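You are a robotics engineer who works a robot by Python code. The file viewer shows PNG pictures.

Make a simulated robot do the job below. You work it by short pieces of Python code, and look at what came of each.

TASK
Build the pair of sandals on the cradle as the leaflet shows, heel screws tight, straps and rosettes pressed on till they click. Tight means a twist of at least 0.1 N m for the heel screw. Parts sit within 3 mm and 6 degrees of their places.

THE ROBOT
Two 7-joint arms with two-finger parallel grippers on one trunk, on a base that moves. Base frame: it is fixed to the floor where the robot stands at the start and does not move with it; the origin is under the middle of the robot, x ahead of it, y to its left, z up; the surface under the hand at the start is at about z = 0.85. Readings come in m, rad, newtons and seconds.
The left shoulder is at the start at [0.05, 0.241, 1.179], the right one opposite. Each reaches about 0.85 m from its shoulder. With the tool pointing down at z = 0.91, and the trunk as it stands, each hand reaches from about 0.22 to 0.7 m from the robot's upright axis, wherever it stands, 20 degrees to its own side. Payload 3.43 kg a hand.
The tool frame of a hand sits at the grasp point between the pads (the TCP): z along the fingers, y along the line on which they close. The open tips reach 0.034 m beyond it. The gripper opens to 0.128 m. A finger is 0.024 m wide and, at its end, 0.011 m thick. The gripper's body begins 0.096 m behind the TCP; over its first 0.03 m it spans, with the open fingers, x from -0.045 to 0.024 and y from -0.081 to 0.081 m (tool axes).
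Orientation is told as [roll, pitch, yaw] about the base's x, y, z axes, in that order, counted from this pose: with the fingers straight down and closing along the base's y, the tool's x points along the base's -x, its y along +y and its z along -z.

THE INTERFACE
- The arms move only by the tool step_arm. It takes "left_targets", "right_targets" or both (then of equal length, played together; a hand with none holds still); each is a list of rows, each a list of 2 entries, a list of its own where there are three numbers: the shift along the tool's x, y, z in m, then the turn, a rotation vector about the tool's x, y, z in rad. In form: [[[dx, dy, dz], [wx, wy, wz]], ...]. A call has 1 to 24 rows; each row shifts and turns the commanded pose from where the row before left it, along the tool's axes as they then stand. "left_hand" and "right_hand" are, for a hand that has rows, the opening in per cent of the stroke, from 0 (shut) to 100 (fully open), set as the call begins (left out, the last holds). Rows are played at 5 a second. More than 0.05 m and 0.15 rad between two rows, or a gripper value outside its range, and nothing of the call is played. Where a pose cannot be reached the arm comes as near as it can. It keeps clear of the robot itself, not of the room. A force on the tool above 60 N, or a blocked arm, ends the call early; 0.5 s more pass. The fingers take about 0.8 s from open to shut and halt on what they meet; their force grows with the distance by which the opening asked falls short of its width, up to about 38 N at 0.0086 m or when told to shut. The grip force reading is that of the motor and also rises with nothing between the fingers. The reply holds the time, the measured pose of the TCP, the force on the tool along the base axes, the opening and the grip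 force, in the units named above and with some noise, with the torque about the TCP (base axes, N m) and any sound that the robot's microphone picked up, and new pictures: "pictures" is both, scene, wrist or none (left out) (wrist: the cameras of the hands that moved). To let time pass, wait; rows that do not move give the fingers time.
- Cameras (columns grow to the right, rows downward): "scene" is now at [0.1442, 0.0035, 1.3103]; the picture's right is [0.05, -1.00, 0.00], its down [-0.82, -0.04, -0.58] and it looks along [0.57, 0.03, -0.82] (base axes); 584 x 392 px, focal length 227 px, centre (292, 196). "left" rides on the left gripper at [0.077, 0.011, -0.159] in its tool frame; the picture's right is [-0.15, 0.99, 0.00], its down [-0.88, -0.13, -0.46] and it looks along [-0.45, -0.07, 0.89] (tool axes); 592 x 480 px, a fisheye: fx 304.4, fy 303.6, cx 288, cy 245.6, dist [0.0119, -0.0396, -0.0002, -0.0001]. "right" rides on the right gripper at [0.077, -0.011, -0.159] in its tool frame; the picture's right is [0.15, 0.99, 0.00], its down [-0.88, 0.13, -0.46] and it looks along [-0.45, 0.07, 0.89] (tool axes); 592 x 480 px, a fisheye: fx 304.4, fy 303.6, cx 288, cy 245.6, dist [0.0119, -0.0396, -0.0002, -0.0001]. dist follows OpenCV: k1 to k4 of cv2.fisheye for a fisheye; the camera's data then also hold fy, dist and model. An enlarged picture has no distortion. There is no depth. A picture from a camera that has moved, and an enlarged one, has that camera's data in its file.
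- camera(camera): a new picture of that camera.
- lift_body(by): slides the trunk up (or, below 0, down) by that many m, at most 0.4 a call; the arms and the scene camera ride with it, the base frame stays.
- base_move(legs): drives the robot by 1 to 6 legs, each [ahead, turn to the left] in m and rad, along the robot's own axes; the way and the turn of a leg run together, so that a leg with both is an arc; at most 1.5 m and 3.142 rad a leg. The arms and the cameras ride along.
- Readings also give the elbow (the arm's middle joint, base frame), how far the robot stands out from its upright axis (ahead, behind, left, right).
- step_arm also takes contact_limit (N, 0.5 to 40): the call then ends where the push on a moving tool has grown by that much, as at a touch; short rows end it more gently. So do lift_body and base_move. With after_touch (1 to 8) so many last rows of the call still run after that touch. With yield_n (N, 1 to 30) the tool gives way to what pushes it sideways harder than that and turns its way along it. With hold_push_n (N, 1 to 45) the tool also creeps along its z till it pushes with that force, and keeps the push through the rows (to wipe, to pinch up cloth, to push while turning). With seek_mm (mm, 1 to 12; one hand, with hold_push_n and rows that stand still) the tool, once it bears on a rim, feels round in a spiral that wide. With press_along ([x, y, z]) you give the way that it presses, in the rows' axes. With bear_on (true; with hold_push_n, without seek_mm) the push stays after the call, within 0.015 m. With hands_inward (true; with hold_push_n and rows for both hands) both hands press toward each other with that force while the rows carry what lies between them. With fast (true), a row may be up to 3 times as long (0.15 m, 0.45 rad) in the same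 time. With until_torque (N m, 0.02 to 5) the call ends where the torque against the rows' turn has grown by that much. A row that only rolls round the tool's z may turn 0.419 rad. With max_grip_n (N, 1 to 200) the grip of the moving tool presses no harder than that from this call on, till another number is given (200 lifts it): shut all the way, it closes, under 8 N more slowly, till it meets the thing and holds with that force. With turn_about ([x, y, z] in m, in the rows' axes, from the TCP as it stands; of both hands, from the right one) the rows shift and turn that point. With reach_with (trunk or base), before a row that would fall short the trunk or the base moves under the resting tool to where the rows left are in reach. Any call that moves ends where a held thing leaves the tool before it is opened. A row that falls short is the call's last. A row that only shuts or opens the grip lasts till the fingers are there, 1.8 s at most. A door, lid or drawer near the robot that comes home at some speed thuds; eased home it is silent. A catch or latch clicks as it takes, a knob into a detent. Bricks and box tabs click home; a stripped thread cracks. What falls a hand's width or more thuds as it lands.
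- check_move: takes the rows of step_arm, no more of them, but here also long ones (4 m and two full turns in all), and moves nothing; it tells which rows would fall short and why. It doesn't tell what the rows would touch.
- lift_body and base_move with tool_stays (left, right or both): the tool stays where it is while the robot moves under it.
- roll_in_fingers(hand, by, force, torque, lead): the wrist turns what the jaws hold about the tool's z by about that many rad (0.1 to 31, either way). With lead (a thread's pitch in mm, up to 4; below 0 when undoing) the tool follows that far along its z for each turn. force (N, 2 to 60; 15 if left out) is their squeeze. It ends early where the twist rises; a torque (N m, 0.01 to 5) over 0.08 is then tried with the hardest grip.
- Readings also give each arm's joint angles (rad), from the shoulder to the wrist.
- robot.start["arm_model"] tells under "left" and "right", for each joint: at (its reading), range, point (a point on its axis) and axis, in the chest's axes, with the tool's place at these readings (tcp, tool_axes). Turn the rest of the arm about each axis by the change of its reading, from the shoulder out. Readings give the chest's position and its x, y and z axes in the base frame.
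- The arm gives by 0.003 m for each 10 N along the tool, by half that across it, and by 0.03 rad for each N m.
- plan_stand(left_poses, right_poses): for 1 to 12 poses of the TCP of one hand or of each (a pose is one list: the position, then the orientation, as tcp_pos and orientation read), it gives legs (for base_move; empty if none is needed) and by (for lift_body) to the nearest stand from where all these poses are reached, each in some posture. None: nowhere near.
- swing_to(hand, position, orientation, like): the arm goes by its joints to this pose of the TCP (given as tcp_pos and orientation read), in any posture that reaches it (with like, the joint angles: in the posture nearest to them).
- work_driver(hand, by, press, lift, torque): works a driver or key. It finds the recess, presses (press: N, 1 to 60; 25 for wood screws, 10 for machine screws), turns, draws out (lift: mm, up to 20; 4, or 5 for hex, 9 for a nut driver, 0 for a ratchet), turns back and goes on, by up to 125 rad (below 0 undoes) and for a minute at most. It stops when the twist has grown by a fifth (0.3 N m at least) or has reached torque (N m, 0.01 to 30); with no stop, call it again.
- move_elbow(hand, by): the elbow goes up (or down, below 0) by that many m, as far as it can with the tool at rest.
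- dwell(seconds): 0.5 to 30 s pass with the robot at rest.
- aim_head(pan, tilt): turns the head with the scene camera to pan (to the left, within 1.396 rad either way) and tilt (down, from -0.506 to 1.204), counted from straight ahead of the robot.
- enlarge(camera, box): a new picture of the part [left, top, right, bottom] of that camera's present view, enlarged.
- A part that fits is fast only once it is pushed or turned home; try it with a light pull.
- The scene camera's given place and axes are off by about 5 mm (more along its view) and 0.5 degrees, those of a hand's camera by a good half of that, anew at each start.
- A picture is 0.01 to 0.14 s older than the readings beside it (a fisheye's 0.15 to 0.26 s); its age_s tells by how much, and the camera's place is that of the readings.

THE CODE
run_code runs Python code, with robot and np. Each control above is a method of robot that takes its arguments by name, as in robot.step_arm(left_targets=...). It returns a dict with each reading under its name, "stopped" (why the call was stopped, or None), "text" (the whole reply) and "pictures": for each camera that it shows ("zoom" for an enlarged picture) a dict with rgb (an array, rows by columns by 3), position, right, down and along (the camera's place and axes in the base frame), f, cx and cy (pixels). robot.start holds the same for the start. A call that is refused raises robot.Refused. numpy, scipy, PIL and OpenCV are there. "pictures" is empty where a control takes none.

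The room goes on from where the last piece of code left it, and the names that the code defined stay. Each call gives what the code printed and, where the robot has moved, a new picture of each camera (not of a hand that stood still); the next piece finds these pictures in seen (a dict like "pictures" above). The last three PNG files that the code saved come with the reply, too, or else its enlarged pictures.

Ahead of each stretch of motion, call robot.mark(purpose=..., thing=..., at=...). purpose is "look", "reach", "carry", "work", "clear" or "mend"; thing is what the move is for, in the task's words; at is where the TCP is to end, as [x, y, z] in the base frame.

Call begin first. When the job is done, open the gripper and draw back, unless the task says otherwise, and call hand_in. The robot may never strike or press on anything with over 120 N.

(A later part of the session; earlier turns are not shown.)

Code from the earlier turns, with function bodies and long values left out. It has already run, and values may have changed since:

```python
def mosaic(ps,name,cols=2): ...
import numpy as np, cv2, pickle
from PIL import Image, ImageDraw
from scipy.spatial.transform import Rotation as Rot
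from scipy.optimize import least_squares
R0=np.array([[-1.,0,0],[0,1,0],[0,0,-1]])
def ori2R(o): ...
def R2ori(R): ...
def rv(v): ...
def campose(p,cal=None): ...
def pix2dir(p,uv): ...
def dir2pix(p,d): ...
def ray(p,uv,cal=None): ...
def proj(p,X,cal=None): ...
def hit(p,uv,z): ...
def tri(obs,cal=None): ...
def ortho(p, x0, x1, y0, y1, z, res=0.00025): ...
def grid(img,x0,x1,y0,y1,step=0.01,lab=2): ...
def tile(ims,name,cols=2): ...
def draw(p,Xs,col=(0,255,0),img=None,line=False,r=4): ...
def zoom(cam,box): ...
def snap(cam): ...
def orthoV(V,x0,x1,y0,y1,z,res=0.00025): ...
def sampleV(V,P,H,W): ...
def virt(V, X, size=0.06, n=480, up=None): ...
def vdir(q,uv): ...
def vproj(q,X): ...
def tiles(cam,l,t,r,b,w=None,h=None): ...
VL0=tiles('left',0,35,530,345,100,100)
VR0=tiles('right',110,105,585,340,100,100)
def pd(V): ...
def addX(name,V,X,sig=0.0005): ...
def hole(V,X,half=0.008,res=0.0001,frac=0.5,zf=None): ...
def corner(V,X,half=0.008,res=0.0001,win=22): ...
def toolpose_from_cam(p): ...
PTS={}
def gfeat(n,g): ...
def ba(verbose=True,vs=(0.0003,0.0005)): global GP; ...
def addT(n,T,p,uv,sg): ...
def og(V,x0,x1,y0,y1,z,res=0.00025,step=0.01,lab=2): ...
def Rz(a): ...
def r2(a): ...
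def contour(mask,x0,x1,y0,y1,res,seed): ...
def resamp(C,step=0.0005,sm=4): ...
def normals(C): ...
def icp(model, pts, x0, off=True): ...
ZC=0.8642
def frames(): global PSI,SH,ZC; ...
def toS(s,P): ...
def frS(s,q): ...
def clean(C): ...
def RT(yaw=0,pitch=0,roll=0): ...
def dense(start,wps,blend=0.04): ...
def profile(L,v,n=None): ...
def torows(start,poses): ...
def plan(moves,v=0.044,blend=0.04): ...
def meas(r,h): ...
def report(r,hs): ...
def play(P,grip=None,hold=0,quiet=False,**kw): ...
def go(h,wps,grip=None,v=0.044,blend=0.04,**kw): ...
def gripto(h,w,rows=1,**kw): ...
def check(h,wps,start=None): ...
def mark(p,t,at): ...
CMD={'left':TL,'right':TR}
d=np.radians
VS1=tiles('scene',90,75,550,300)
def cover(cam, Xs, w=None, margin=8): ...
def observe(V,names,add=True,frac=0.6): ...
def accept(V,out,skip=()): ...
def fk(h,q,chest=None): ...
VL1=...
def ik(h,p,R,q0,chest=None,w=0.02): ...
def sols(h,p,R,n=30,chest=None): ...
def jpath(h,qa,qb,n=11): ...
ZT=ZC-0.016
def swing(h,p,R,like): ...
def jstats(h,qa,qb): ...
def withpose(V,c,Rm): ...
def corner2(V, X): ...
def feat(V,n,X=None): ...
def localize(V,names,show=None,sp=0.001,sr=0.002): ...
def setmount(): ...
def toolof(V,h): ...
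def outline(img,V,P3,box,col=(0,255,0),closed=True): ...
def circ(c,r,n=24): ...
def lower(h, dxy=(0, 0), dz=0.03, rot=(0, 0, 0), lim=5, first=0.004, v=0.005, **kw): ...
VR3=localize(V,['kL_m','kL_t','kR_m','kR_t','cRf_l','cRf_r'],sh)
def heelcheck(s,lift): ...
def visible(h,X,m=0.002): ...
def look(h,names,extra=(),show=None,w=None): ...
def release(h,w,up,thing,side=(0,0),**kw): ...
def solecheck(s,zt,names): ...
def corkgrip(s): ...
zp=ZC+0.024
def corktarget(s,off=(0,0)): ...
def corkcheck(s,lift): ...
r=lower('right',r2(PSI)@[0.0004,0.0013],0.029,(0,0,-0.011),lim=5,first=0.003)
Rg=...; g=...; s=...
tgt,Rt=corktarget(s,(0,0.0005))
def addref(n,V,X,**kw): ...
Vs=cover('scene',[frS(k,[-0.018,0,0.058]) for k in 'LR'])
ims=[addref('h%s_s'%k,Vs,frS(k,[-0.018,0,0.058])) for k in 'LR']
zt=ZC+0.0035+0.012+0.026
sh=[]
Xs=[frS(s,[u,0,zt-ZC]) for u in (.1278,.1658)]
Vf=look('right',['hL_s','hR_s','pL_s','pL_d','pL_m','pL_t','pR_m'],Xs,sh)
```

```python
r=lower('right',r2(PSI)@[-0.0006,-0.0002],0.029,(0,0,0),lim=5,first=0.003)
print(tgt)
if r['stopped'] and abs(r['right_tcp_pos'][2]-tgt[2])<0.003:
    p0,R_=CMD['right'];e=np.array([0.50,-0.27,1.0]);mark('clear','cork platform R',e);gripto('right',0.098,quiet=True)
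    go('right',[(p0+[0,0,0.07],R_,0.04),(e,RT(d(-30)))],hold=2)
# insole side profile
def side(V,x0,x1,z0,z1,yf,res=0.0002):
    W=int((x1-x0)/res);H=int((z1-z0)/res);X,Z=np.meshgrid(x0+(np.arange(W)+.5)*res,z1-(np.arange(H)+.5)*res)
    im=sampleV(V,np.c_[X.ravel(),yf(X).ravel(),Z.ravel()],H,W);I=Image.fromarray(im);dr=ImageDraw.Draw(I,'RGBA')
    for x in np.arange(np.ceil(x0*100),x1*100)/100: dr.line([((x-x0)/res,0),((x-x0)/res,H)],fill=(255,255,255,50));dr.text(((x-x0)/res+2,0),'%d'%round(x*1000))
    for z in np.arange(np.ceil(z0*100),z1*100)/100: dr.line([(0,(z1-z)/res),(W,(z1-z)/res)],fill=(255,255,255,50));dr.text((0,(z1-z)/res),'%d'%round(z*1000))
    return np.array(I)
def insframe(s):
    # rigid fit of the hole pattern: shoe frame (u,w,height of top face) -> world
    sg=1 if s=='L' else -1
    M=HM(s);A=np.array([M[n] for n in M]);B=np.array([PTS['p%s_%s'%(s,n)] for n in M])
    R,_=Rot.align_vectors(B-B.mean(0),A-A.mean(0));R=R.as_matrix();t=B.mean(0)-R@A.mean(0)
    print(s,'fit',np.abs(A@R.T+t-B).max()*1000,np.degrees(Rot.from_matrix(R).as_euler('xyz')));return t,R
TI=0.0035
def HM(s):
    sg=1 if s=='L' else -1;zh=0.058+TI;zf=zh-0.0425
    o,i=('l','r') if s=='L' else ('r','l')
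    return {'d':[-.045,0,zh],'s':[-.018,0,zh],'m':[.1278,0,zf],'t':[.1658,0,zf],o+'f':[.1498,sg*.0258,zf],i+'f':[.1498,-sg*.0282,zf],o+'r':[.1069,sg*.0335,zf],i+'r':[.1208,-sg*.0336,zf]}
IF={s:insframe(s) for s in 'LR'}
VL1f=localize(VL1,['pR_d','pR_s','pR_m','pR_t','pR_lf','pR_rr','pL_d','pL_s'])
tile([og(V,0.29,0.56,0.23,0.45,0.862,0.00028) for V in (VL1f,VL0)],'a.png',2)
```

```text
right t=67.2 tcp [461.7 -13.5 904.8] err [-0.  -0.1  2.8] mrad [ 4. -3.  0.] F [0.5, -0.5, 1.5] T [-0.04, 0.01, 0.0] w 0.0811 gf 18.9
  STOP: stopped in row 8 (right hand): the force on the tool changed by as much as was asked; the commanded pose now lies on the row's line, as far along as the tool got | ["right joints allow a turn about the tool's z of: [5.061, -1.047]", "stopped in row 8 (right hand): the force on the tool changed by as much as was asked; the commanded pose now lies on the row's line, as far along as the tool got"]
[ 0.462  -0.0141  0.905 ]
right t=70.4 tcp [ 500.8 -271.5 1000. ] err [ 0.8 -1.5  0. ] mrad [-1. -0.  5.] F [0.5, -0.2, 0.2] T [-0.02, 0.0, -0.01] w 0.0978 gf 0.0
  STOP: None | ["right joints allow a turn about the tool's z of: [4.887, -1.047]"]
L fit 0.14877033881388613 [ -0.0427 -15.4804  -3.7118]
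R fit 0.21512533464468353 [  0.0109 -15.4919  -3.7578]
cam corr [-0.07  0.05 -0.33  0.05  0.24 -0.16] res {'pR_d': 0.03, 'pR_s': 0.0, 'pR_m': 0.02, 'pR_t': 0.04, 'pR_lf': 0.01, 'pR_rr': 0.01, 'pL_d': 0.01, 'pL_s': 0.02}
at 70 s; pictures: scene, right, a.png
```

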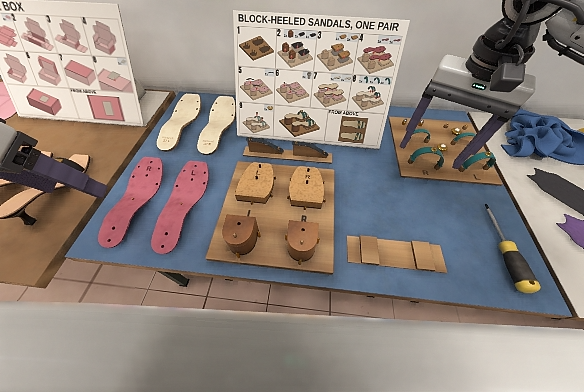

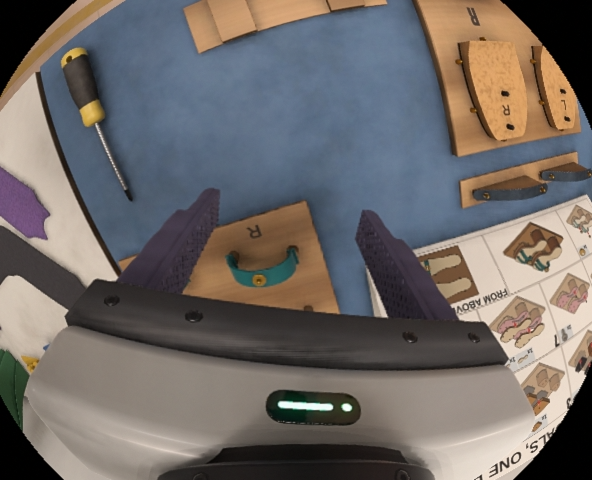

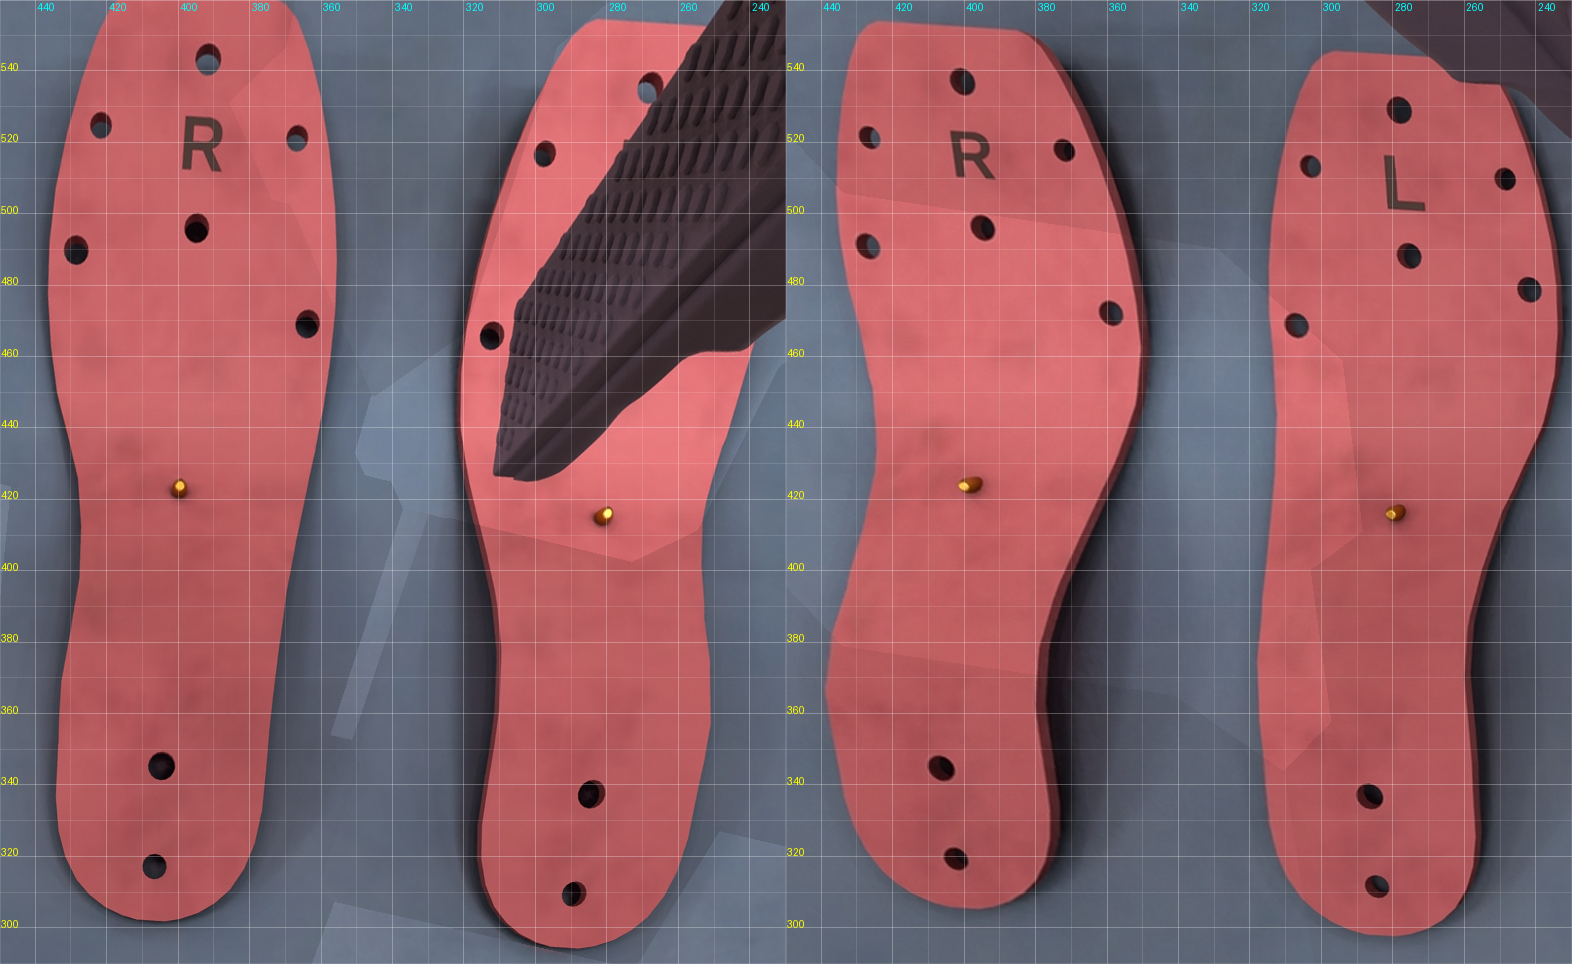

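```python
def sampleP(V,P):
    sh=P.shape[:-1];return sampleV(V,P.reshape(-1,3),sh[0],sh[1]).astype(np.float32)
def edge_scan(V,T,us,hs,ws,test):
    # outermost w that is on the part, for each (u,h)
    U,Hh,Wg=np.meshgrid(us,hs,ws,indexing='ij');P=np.stack([U,Wg,Hh],-1).reshape(len(us)*len(hs),len(ws),3)@T[1].T+T[0]
    m=test(sampleP(V,P));idx=np.argmin(m,axis=1);return ws[idx].reshape(len(us),len(hs))
red=lambda I:(I[...,0]>I[...,2]*1.15)&(I[...,0]>I[...,1]*1.45)&(I[...,0]>90)
us=np.arange(-0.05,0.1751,0.005);hs=np.arange(0.012,0.068,0.001);ws=np.arange(0.012,0.056,0.0001)
E=[edge_scan(V,IF['R'],us,hs,ws,red) for V in (VL1f,VS1,VR0,VL0)]
prof=[]
for i,u in enumerate(us):
    A=np.array([e[i] for e in E]);k=A.std(0).argmin();prof.append((u,hs[k],A[:,k].mean(),A[:,k].std()))
prof=np.array(prof);print(np.round(prof*1000,1).tolist())
```

```text
[[-50.0, 61.0, 22.0, 0.2], [-45.0, 61.0, 25.0, 0.2], [-40.0, 61.0, 26.9, 0.2], [-35.0, 61.0, 28.2, 0.2], [-30.0, 61.0, 28.9, 0.3], [-25.0, 61.0, 29.1, 0.3], [-20.0, 61.0, 29.1, 0.3], [-15.0, 61.0, 29.1, 0.2], [-10.0, 61.0, 29.2, 0.2], [-5.0, 61.0, 29.2, 0.2], [-0.0, 61.0, 29.1, 0.3], [5.0, 60.0, 29.0, 0.2], [10.0, 59.0, 28.3, 0.3], [15.0, 58.0, 27.7, 0.2], [20.0, 56.0, 27.6, 0.3], [25.0, 54.0, 26.7, 0.3], [30.0, 51.0, 26.8, 0.4], [35.0, 49.0, 26.5, 0.3], [40.0, 46.0, 26.7, 0.3], [45.0, 42.0, 27.6, 0.4], [50.0, 39.0, 28.2, 0.3], [55.0, 36.0, 28.8, 0.3], [60.0, 33.0, 29.5, 0.2], [65.0, 30.0, 30.8, 0.3], [70.0, 27.0, 32.7, 0.3], [75.0, 25.0, 33.9, 0.2], [80.0, 22.0, 36.0, 0.3], [85.0, 21.0, 37.2, 0.2], [90.0, 20.0, 38.3, 0.2], [95.0, 19.0, 39.3, 0.2], [100.0, 18.0, 40.5, 0.3], [105.0, 18.0, 41.1, 0.3], [110.0, 18.0, 41.6, 0.3], [115.0, 18.0, 41.7, 0.2], [120.0, 19.0, 30.3, 0.1], [125.0, 18.0, 41.5, 0.2], [130.0, 18.0, 41.1, 0.3],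 [135.0, 18.0, 40.5, 0.2], [140.0, 18.0, 39.6, 0.2], [145.0, 18.0, 38.5, 0.3], [150.0, 65.0, 12.0, 0.0], [155.0, 57.0, 12.0, 0.0], [160.0, 50.0, 12.0, 0.0], [165.0, 42.0, 12.0, 0.0], [170.0, 39.0, 12.0, 0.0], [175.0, 35.0, 12.0, 0.0]]
at 70 s; pictures: none, as the robot has not moved
```

```python
def hprof(u):
    t=np.clip(np.array(u)/0.099,0,1);return 0.019+0.0425*(1-t*t*(3-2*t))
def unwarp(V,T,dh=0.0,box=(-0.07,0.19,-0.055,0.055),res=0.0002,step=0.01):
    u0,u1,w0,w1=box;H=int(round((u1-u0)/res));W=int(round((w1-w0)/res))
    U,Wg=np.meshgrid(u1-(np.arange(H)+.5)*res,w1-(np.arange(W)+.5)*res,indexing='ij')
    P=np.stack([U,Wg,hprof(U)+dh],-1)@T[1].T+T[0]
    im=sampleP(V,P).astype(np.uint8)
    return grid(im,*box,step,2) if step else im
tile([unwarp(VL1f,IF['R'],res=0.00025),unwarp(VS1,IF['R'],res=0.00025),unwarp(VL0,IF['L'],res=0.00025),unwarp(VL1f,IF['L'],res=0.00025)],'a.png',4)
box=(-0.07,0.19,-0.055,0.055)
im=unwarp(VL1f,IF['R'],step=0,res=0.0001).astype(np.float32)
MI={'R':resamp(contour(red(cv2.GaussianBlur(im,(0,0),1)),*box,0.0001,(0.03,0)))};MI['L']=resamp(MI['R']*[1,-1])
C=MI['R']
for u in np.arange(-0.02,0.13,0.01):
    k=C[np.abs(C[:,0]-u)<0.0006];P=IF['R'][1]@[u,0,hprof(u)]+IF['R'][0];print('%.0f'%(u*1000),np.round([k[:,1].max()*1000,k[:,1].min()*1000,hprof(u)*1000,(P[2]-ZT)*1000],1))
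```

```text
-20 [ 29.1 -29.1  61.5  14. ]
-10 [ 29.1 -29.   61.5  16.7]
0 [ 29.  -29.   61.5  19.3]
10 [ 28.  -29.4  60.3  20.8]
20 [ 27.  -30.2  57.   20.3]
30 [ 26.1 -31.1  52.2  18.4]
40 [ 26.6 -32.7  46.3  15.4]
50 [ 27.6 -34.4  39.9  11.9]
60 [ 29.2 -36.1  33.6   8.5]
70 [ 32.2 -37.8  27.8   5.6]
80 [ 35.5 -39.4  23.1   3.7]
90 [ 38.2 -40.5  20.    3.4]
100 [ 39.9 -41.   19.    5.1]
110 [ 41.  -41.   19.    7.8]
120 [ 41.2 -40.2  19.   10.4]
at 70 s; pictures: a.png
```

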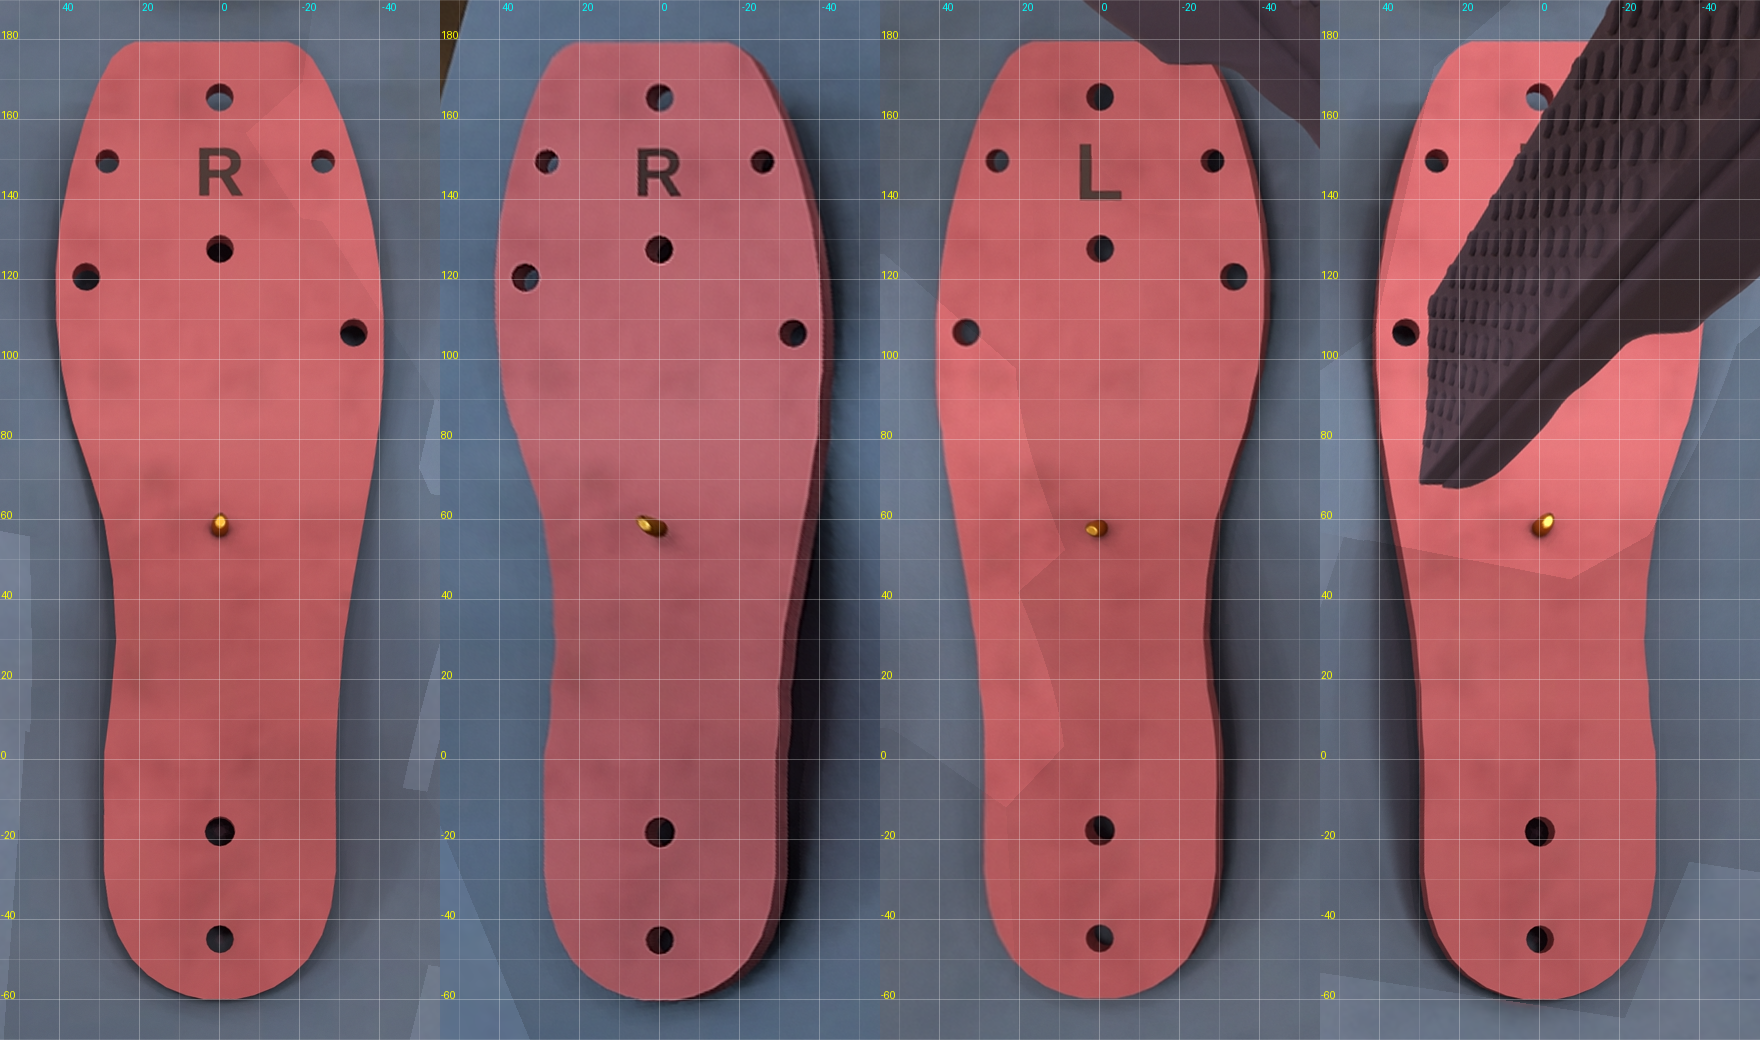

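```python
def insgrip(s,T,h=0.077):
    sg=1 if s=='L' else -1
    return T[1]@[0.024,sg*0.002,h]+T[0],T[1]@Rz(sg*d(4.7))@R0
def shoeT(s,lift=0,off=(0,0),yaw=0): return frS(s,[off[0],off[1],lift]),Rz(PSI+yaw)
s='R';g,Rg=insgrip(s,IF[s]);tgt,Rt=insgrip(s,shoeT(s));print(g,tgt)
c=check('left',[(g,Rg),(g+[0,0,0.09],Rg),(tgt+[0,0,0.05],Rt),(tgt,Rt)])
if 'every row' in c['text']:
    mark('reach','pink insole R',g)
    go('left',[(g-Rg[:,2]*0.05,Rg,0.03),(g,Rg)],grip=0.074,v=0.035)
    gripto('left',0,max_grip_n=20)
```

```text
[0.3807 0.4005 0.8902] [ 0.373  -0.0112  0.9425]
left every row is in reach
left t=71.9 tcp [382.2 399.8 889.6] err [ 1.5 -0.7 -0.6] mrad [ 3. -2. -2.] F [-0.6, 0.5, 0.5] T [-0.02, 0.0, 0.0] w 0.0737 gf 0.1
  STOP: None | ["left joints allow a turn about the tool's z of: [3.491, -2.443]"]
left t=73.1 tcp [381.7 400.1 890.6] err [ 1.  -0.4  0.4] mrad [ 3. -2. -2.] F [-0.3, 0.2, 1.4] T [-0.05, -0.01, -0.03] w 0.0581 gf 18.4
  STOP: None | ["left joints allow a turn about the tool's z of: [3.491, -2.443]"]
at 73 s; pictures: scene, left
```

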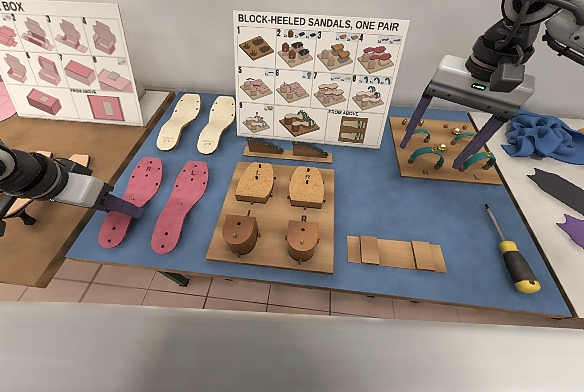

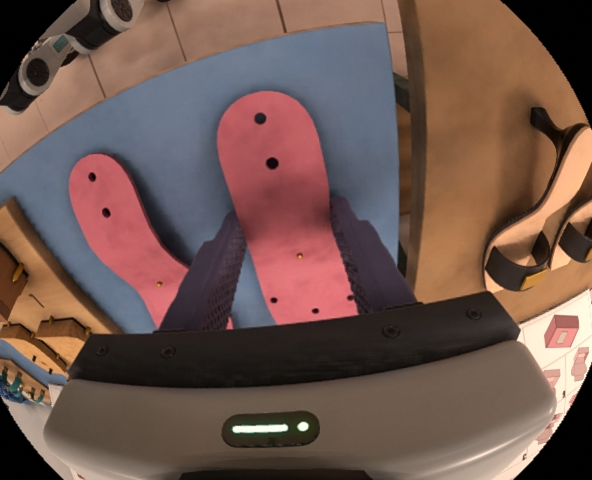

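```python
pts={k:[frS(k,[-0.045,0,0.070]),frS(k,[.1278,0,.024]),frS(k,[.1658,0,.024])] for k in 'LR'}
Vs=cover('scene',pts['L']+pts['R']);Vr=cover('right',pts['L'][1:]+pts['R'][1:])
ims=[]
for V,idx in ((Vs,(0,1,2)),(Vr,(1,2))):
  for k in 'LR':
    for i in idx:
        c=pts[k][i];box=(c[0]-0.008,c[0]+0.008,c[1]-0.008,c[1]+0.008)
        im=np.clip(orthoV(V,*box,c[2],0.00006).astype(float)*1.5,0,255).astype(np.uint8)
        outline(im,V,circ(c,0.0016),box);outline(im,V,circ(c,0.00275),box);ims.append(im)
tile(ims,'c.png',6)
mark('carry','pink insole R',tgt)
hov=0.018
r=go('left',[(g+[0,0,0.085],Rg,0.05),(tgt+[0,0.10,0.062],Rt,0.05),(tgt+[0,0,0.05],Rt,0.02),(tgt+[0,0,hov],Rt)],hold=2)
```

```text
left t=76.4 tcp [372.9 -10.9 958. ] err [-0.1  0.3 -2.5] mrad [ 3. -1.  2.] F [0.1, 0.7, -0.5] T [0.01, 0.04, 0.01] w 0.0581 gf 17.8
  STOP: None | ["left joints allow a turn about the tool's z of: [4.363, -2.269]"]
at 76 s; pictures: scene, left, c.png
```

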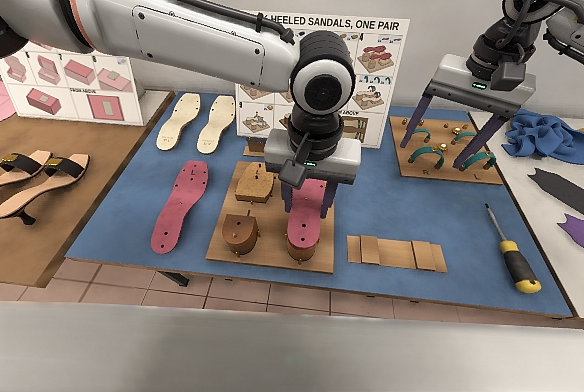

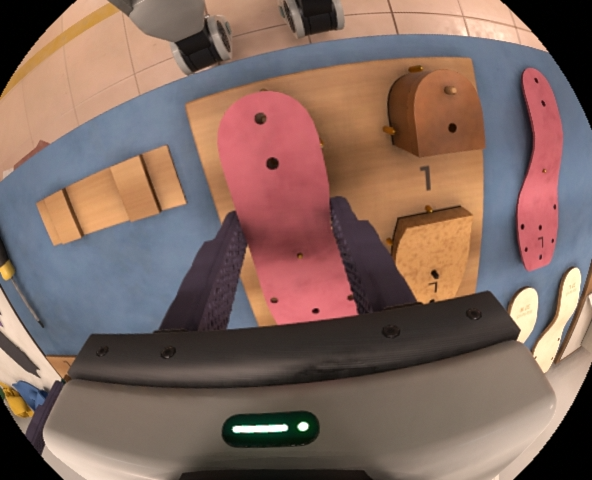

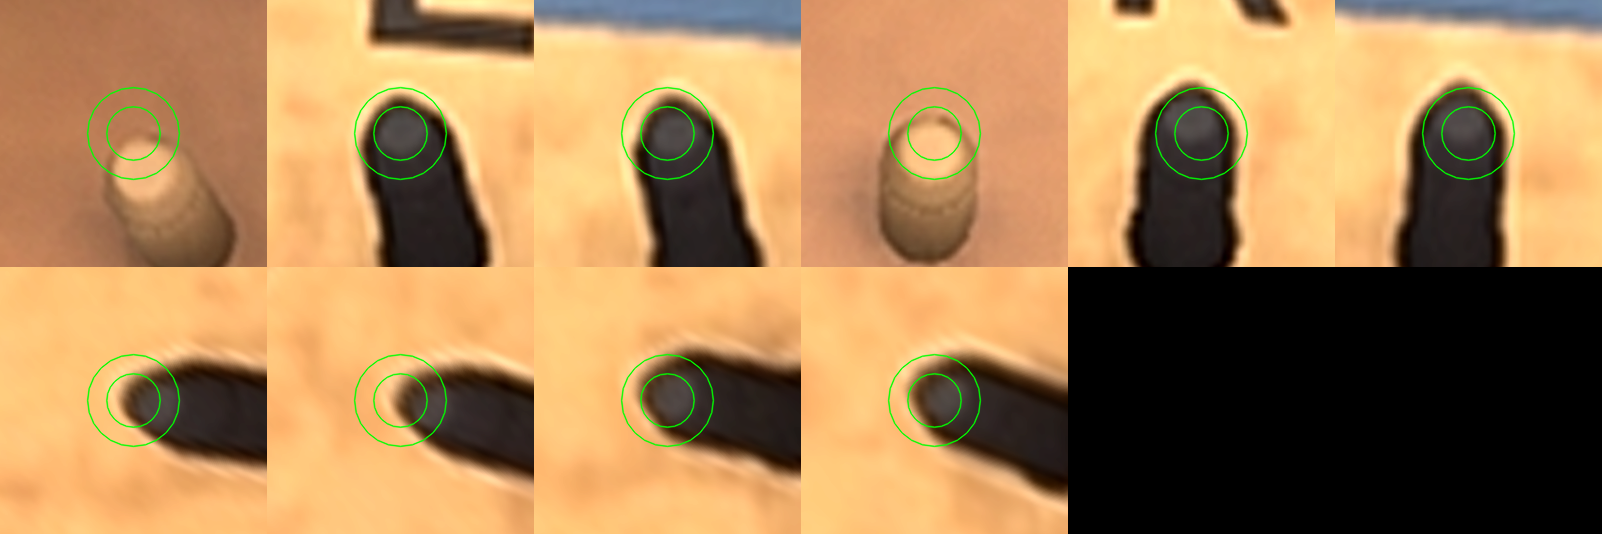

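```python
def partfit(views,M,T0,show=None,half=0.0075,prior=(0.003,0.03)):
    # views: list of (V, names); M: model points; returns pose
    ob=[]
    for V,names in views:
        for n in names:
            X=T0[1]@M[n]+T0[0]
            try: P,im,dd=hole(V,X,frac=0.6,half=half)
            except Exception as e: continue
            c,_=campose(V[0]);ob.append((n,c,(P-c)/np.linalg.norm(P-c),dd))
            if show is not None:
                im=cv2.resize(im,(120,120),interpolation=cv2.INTER_AREA);cv2.putText(im,n,(2,12),0,0.4,(255,255,0),1);show.append(im)
    cen=np.mean([M[n] for n in M],0)
    def pose(x):
        R=rv(x[3:])@T0[1];return T0[0]+T0[1]@cen+x[:3]-R@cen,R
    def f(x):
        t,R=pose(x);r=[]
        for n,c,dr,dd in ob:
            v=R@M[n]+t-c;r.append((v-dr*(v@dr))/0.00025)
        return np.r_[np.ravel(r),x[:3]/prior[0],x[3:]/prior[1]]
    s_=least_squares(f,np.zeros(6),x_scale=1e-3,loss='cauchy',f_scale=2)
    print('res',[(o[0],round(float(e)*0.25,2),round(o[3]*1000,1)) for o,e in zip(ob,np.linalg.norm(s_.fun[:-6].reshape(-1,3),axis=1))])
    return pose(s_.x)
def offs(s,T,M,names):
    for n in names: print(' ',n,np.round((toS(s,T[1]@M[n]+T[0])-M[n])*1000,2),end='')
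    print('  rot mrad',np.round(Rot.from_matrix(Rz(-PSI)@T[1]).as_rotvec()*1000,1))
M={k:np.array(v) for k,v in HM(s).items()};T0=shoeT(s,hov-0.001);Wp=lambda n:T0[1]@M[n]+T0[0]
sh=[]
Vl=look('left',['hL_s','pL_d','pL_s','pL_m','pL_t'],[Wp(n) for n in ('d','s','m','rr')],sh)
Vs=cover('scene',[Wp(n) for n in M]);Vr=cover('right',[Wp(n) for n in M])
T=partfit([(Vl,['d','s','m','rr']),(Vs,['d','s','m','rr','lr']),(Vr,['t','rf','lf','m','rr'])],M,T0,sh);offs(s,T,M,['d','m','t'])
tile(sh,'b.png',10)
```

```text
cam corr [-0.85  1.58  1.34 -0.58 -0.76 -0.27] res {'hL_s': 0.05, 'pL_s': 0.05, 'pL_m': 0.01, 'pL_t': 0.03}
tool-cmd [-0.96  0.11 -0.52] mrad [ 4.  -3.4  1.3]
res [('d', 0.57, np.float64(6.8)), ('s', 0.44, np.float64(7.5)), ('m', 0.32, np.float64(6.9)), ('rr', 0.18, np.float64(6.9)), ('d', 0.18, np.float64(6.8)), ('s', 0.13, np.float64(7.4)), ('m', 3.63, np.float64(12.8)), ('rr', 0.38, np.float64(6.8)), ('lr', 2.01, np.float64(11.0)), ('t', 0.18, np.float64(6.7)), ('rf', 0.19, np.float64(5.7)), ('lf', 0.17, np.float64(5.3)), ('m', 0.09, np.float64(6.8)), ('rr', 0.15, np.float64(6.7))]
  d [-1.68 -1.09 15.87]  m [-1.66  0.43 16.01]  t [-1.66  0.77 16.04]  rot mrad [ 0.3 -0.8  8.7]
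at 76 s; pictures: b.png
```

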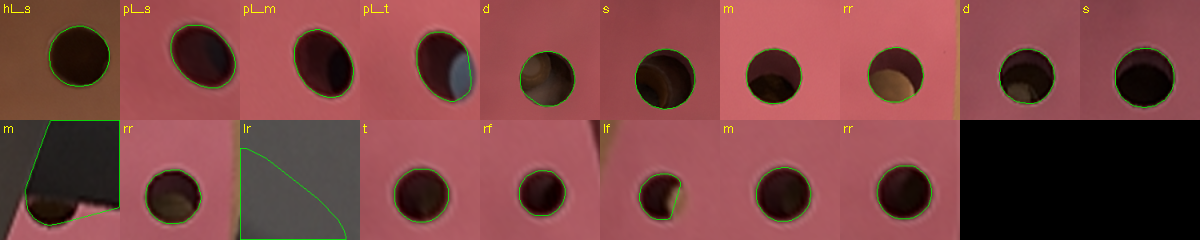

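```python
def corr(h,T,Tt):
    p,R=CMD[h];Q=Tt[1]@T[1].T;p2=Tt[0]+Q@(p-T[0]);dl=p2-p;rot=Rot.from_matrix(Q).as_rotvec()
    print('corr',np.round(dl*1000,2),np.round(rot*1000,1));return dl,rot
dl,rot=corr('left',T,shoeT('R',0,(0.0002,0.0001),0.0023))
zexp=CMD['left'][0][2]+dl[2];print(zexp)
r=lower('left',dl[:2],-dl[2]+0.003,rot,lim=5,first=0.003,v=0.004)
```

```text
corr [  1.93   0.51 -15.93] [-0.2  0.8 -6.4]
0.9446004997518673
left t=78.4 tcp [375.4 -10.2 942.1] err [0.5 0.5 0.5] mrad [ 4. -1.  1.] F [-0.1, -0.4, 1.1] T [-0.03, -0.02, 0.02] w 0.0575 gf 18.1
  STOP: stopped in row 6 (left hand): the force on the tool changed by as much as was asked; the commanded pose now lies on the row's line, as far along as the tool got | ["left joints allow a turn about the tool's z of: [4.363, -2.094]", "stopped in row 6 (left hand): the force on the tool changed by as much as was asked; the commanded pose now lies on the row's line, as far along as the tool got"]
at 78 s; pictures: scene, left
```

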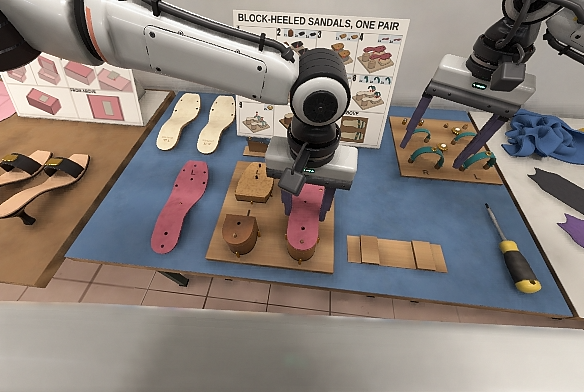

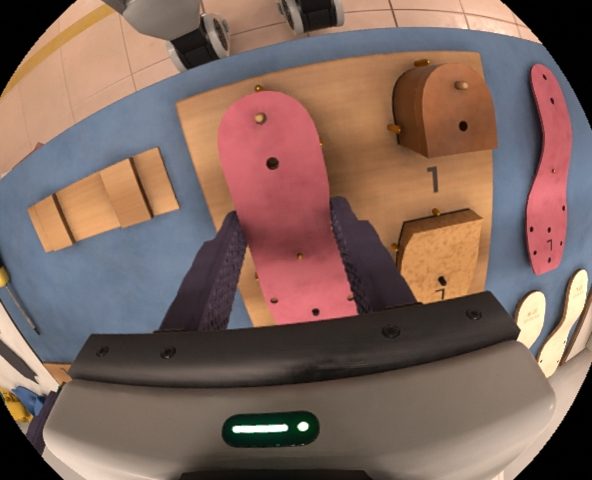

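```python
p0,R_=CMD['left'];mark('clear','pink insole R',p0+[0,0,0.05]);gripto('left',0.074,quiet=True)
s='L';g,Rg=insgrip(s,IF[s]);tgt,Rt=insgrip(s,shoeT(s));mark('reach','pink insole L',g)
go('left',[(p0+[0,0,0.055],R_,0.025),([0.368,0.21,p0[2]+0.055],Rg,0.05),(g-Rg[:,2]*0.05,Rg,0.025),(g,Rg)])
gripto('left',0)
```

```text
left t=81.8 tcp [373.4 285.9 891.8] err [0.3 0.9 1.5] mrad [1. 2. 1.] F [0.0, -0.9, 0.2] T [0.0, 0.0, -0.01] w 0.0737 gf 0.1
  STOP: None | ["left joints allow a turn about the tool's z of: [4.189, -1.745]"]
left t=82.9 tcp [373.4 285.8 891.8] err [0.3 0.8 1.5] mrad [1. 0. 1.] F [-0.9, -0.3, 0.0] T [-0.01, -0.01, 0.01] w 0.0578 gf 15.3
  STOP: None | ["left joints allow a turn about the tool's z of: [4.189, -1.745]"]
at 83 s; pictures: scene, left
```

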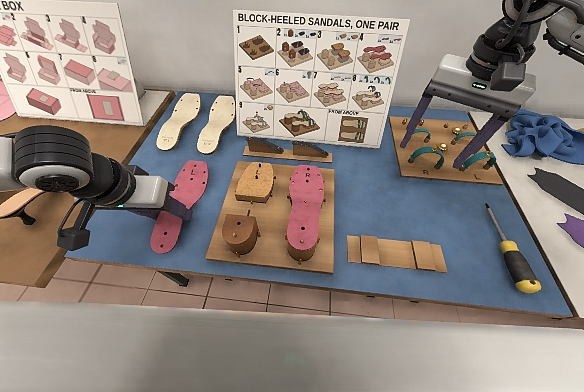

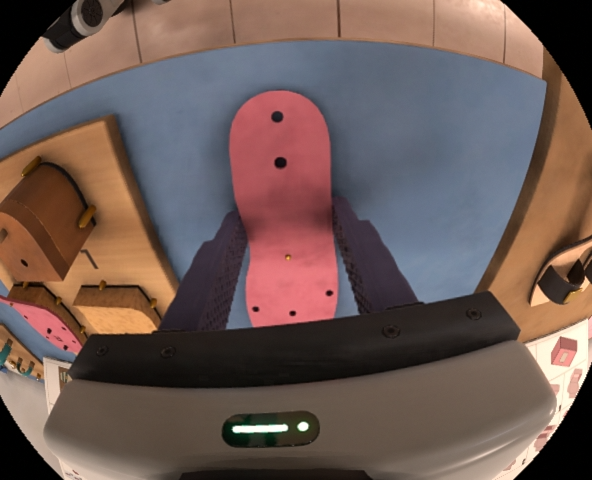

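```python
MR={k:np.array(v) for k,v in HM('R').items()};ML={k:np.array(v) for k,v in HM('L').items()}
T0=shoeT('R');Wp=lambda n:T0[1]@MR[n]+T0[0]
Vs=cover('scene',[Wp(n) for n in MR]);Vr=cover('right',[Wp(n) for n in MR]);sh=[]
TIR=partfit([(Vs,['s','lf','rf','lr','rr']),(Vr,['lf','rf','lr','rr'])],MR,T0,sh);offs('R',TIR,MR,['d','s','m','t'])
for n in ('s','lf','rf','lr','rr'): PTS['iR_'+n]=hole(Vs,TIR[1]@MR[n]+TIR[0],frac=0.6,half=0.007)[0]
mark('carry','pink insole L',tgt)
r=go('left',[(g+[0,0,0.085],Rg,0.04),(tgt+[0,0.05,0.06],Rt,0.04),(tgt+[0.001,0,0.045],Rt,0.02),(tgt+[0.001,0,hov],Rt)],hold=2)
M=ML;T0=shoeT('L',hov);Wp=lambda n:T0[1]@M[n]+T0[0]
Vl=look('left',['iR_'+n for n in ('s','lf','rf','lr','rr')],[Wp(n) for n in ('d','s','m','rr','lr')],sh)
Vs=cover('scene',[Wp(n) for n in M]);Vr=cover('right',[Wp(n) for n in M])
T=partfit([(Vl,['d','s','m','rr','lr']),(Vs,['d','s']),(Vr,['t','rf','lf','m','rr'])],M,T0,sh);offs(s,T,M,['d','m','t'])
tile(sh,'b.png',10)
```

```text
res [('s', 0.04, np.float64(7.5)), ('lf', 0.42, np.float64(5.7)), ('rf', 0.36, np.float64(5.4)), ('lr', 0.46, np.float64(6.7)), ('rr', 0.64, np.float64(5.8)), ('lf', 0.4, np.float64(5.5)), ('rf', 0.55, np.float64(5.5)), ('lr', 0.35, np.float64(6.4)), ('rr', 0.57, np.float64(6.2))]
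  d [ 0.92  0.36 -0.74]  s [ 0.92  0.4  -0.68]  m [ 1.01  0.32 -0.37]  t [ 1.01  0.37 -0.29]  rot mrad [-6.  -2.1  1.3]
left t=85.0 tcp [383.9 116.2 960.6] err [ 1.5 -0.   0.1] mrad [-1.  1. -6.] F [-0.2, -0.2, -1.1] T [0.0, 0.02, -0.01] w 0.0577 gf 19.2
  STOP: None | ["left joints allow a turn about the tool's z of: [4.363, -1.92]"]
cam corr [ 0.39  0.64  1.14 -0.05 -1.47  1.15] res {'iR_s': 0.02, 'iR_rr': 0.03}
tool-cmd [0.69 0.29 2.11] mrad [-0.9 -1.3 -2. ]
res [('d', 0.69, np.float64(6.8)), ('s', 0.47, np.float64(7.4)), ('m', 0.79, np.float64(6.8)), ('rr', 1.01, np.float64(6.9)), ('lr', 0.55, np.float64(6.9)), ('d', 0.05, np.float64(6.8)), ('s', 0.05, np.float64(7.4)), ('t', 0.24, np.float64(6.6)), ('rf', 0.12, np.float64(5.8)), ('lf', 0.32, np.float64(5.7)), ('m', 0.2, np.float64(6.8)), ('rr', 0.16, np.float64(6.7))]
  d [ 1.81  1.24 16.37]  m [ 1.77 -0.39 16.2 ]  t [ 1.76 -0.8  16.17]  rot mrad [  6.2   0.9 -10.9]
at 85 s; pictures: scene, left, b.png
```

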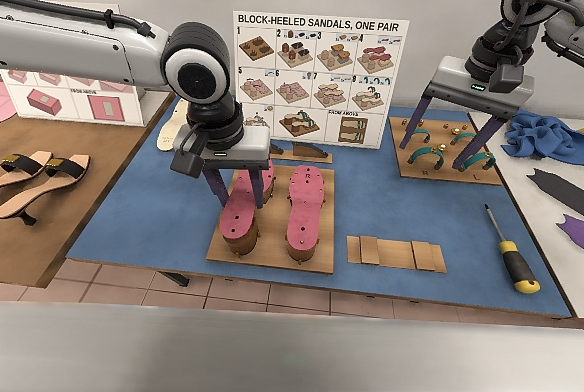

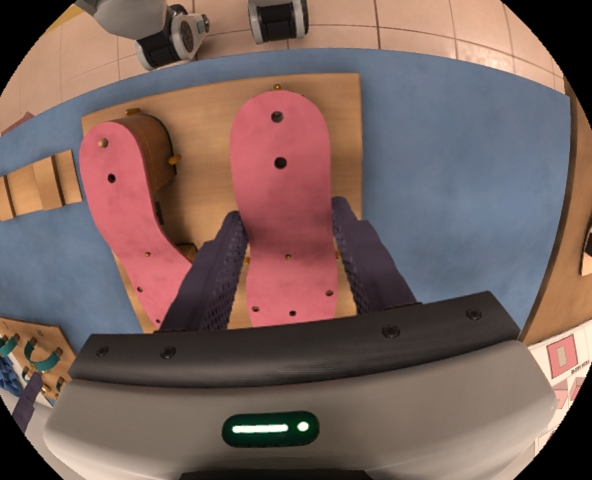

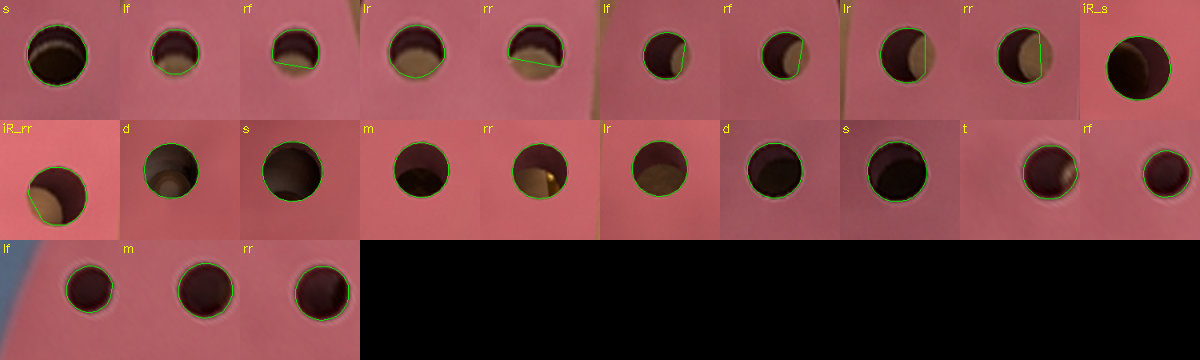

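```python
lib10=r'''
def hole(V,X,half=0.008,res=0.0001,frac=0.5,zf=None):
    x,y,z=X
    im=orthoV(V,x-half,x+half,y-half,y+half,z,res);I=cv2.GaussianBlur(im.astype(np.float32),(0,0),1);g=I.mean(2)
    n=g.shape[0];lo=np.percentile(g[n//4:3*n//4,n//4:3*n//4],2)
    yy,xx=np.mgrid[:n,:n];rr=np.hypot(yy-n/2,xx-n/2);ring=(rr>n*.36)&(rr<n*.5);bg=np.median(g[ring]);B=np.median(I[ring],0)
    m=g<lo+(bg-lo)*frac
    if B[0]>1.45*B[1] and B[2]>0.9*B[1]:   # pink: cork shows through
        q=(I[...,0]-I[...,1]);m|=q<0.62*(B[0]-B[1])
    m=m.astype(np.uint8)
    k,lab,st,ce=cv2.connectedComponentsWithStats(m)
    i=min(range(1,k),key=lambda i:np.hypot(*(ce[i]-n/2))+ (1000 if st[i,4]<300 else 0))
    hull=cv2.convexHull(np.argwhere(lab==i)[:,::-1].astype(np.int32));M=cv2.moments(hull)
    u,v=M['m10']/M['m00'],M['m01']/M['m00']
    cv2.polylines(im,[hull],True,(0,255,0),1)
    return np.array([x+half-(v+.5)*res,y+half-(u+.5)*res,z]),im,2*np.sqrt(M['m00']/np.pi)*res
'''
open('lib10.py','w').write(lib10);exec(lib10)
T0=shoeT('R');Wp=lambda n:T0[1]@MR[n]+T0[0]
Vs=cover('scene',[Wp(n) for n in MR]);Vr=cover('right',[Wp(n) for n in MR]);sh=[]
TIR=partfit([(Vs,['s','lf','rf','lr','rr']),(Vr,['lf','rf','lr','rr'])],MR,T0,sh);offs('R',TIR,MR,['d','s','m','t'])
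for n in ('s','lf','rf','lr','rr'): PTS['iR_'+n]=hole(Vs,TIR[1]@MR[n]+TIR[0],frac=0.6,half=0.007)[0]
M=ML;T0=T;Wp=lambda n:T0[1]@M[n]+T0[0]
Vl=look('left',['iR_'+n for n in ('s','lf','rf','lr','rr')],[Wp(n) for n in ('d','s','m','rr','lr')],sh)
Vs=cover('scene',[Wp(n) for n in M]);Vr=cover('right',[Wp(n) for n in M])
T=partfit([(Vl,['d','s','m','rr','lr']),(Vs,['d','s']),(Vr,['t','rf','lf','m','rr'])],M,T0,sh);offs(s,T,M,['d','m','t'])
tile(sh,'b.png',10)
```

```text
res [('s', 0.01, np.float64(7.4)), ('lf', 0.4, np.float64(5.8)), ('rf', 0.37, np.float64(5.8)), ('lr', 0.39, np.float64(6.7)), ('rr', 0.36, np.float64(6.7)), ('lf', 0.32, np.float64(5.8)), ('rf', 0.38, np.float64(5.7)), ('lr', 0.38, np.float64(6.7)), ('rr', 0.51, np.float64(6.7))]
  d [ 0.78  0.28 -0.57]  s [ 0.78  0.29 -0.54]  m [ 0.83  0.28 -0.38]  t [ 0.83  0.3  -0.34]  rot mrad [-1.2 -1.1  0.3]
cam corr [ 0.59 -0.09  0.41  0.09 -0.24  1.24] res {'iR_s': 0.02, 'iR_rr': 0.02}
tool-cmd [ 0.7  -0.4   1.29] mrad [-0.7 -0.1 -2. ]
res [('d', 0.64, np.float64(6.9)), ('s', 0.55, np.float64(7.5)), ('m', 0.13, np.float64(6.9)), ('rr', 0.22, np.float64(6.9)), ('lr', 0.13, np.float64(6.9)), ('d', 0.27, np.float64(6.9)), ('s', 0.27, np.float64(7.5)), ('t', 0.15, np.float64(6.7)), ('rf', 0.13, np.float64(5.8)), ('lf', 0.16, np.float64(5.8)), ('m', 0.07, np.float64(6.8)), ('rr', 0.05, np.float64(6.8))]
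  d [ 1.65  0.82 16.75]  m [ 1.56 -0.89 16.42]  t [ 1.56 -1.25 16.35]  rot mrad [-1.1  1.9 -9.6]
at 85 s; pictures: b.png
```

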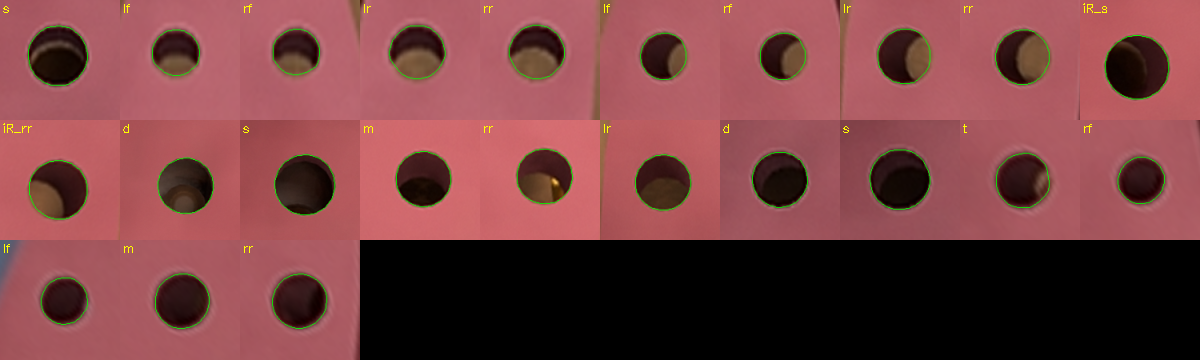

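```python
dl,rot=corr('left',T,shoeT('L',-0.0005,(-0.0005,0.0),-0.0012))
zexp=CMD['left'][0][2]+dl[2];print(zexp)
r=lower('left',dl[:2],-dl[2]+0.003,rot,lim=5,first=0.003,v=0.004)
```

```text
corr [ -2.2   -0.07 -17.12] [ 1.  -2.   8.4]
0.943421173737254
left t=87.2 tcp [381.  116.6 944.3] err [0.8 0.5 3.9] mrad [6. 0. 1.] F [0.1, -0.1, 0.5] T [-0.02, -0.04, 0.01] w 0.0575 gf 18.1
  STOP: stopped in row 7 (left hand): the force on the tool changed by as much as was asked; the commanded pose now lies on the row's line, as far along as the tool got | ["left joints allow a turn about the tool's z of: [4.363, -1.571]", "stopped in row 7 (left hand): the force on the tool changed by as much as was asked; the commanded pose now lies on the row's line, as far along as the tool got"]
at 87 s; pictures: scene, left
```

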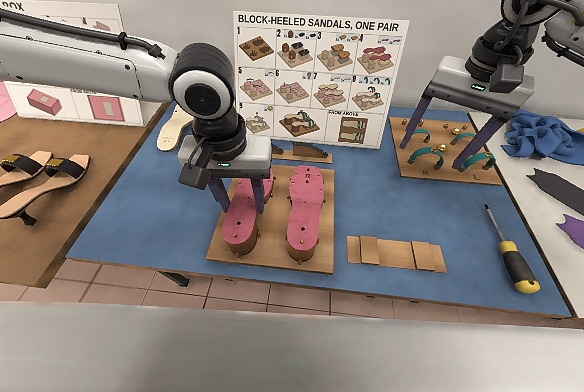

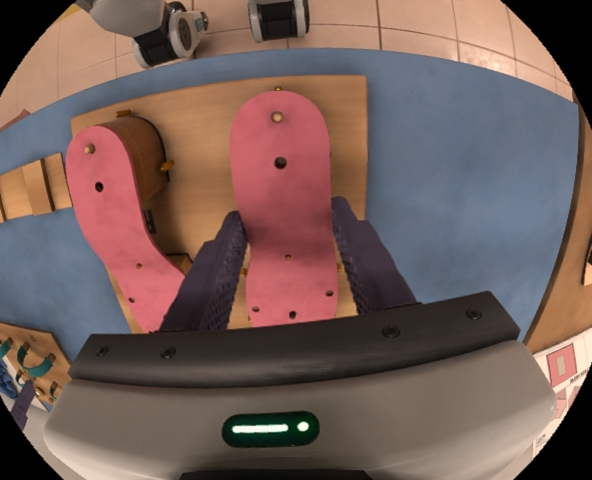

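```python
VR5=tiles('right',455,135,592,215,80,80)
Vs=cover('scene',[[.60,y,.89] for y in (-.07,-.03,.01,.05,.1,.15)])
def vq(V,X,size=0.13,n=800): return virt(V,X,size,n,up=[1,0,1])
Q=[vq(V,[0.597,y,0.885]) for V,y in ((VL0,0.10),(VS1,0.10),(VR3,-0.025),(VS1,-0.025),(VL0,-0.025),(VR3,0.10))]
tile([q['rgb'][170:630] for q in Q],'a.png',2)
```

```text
at 87 s; pictures: a.png
```

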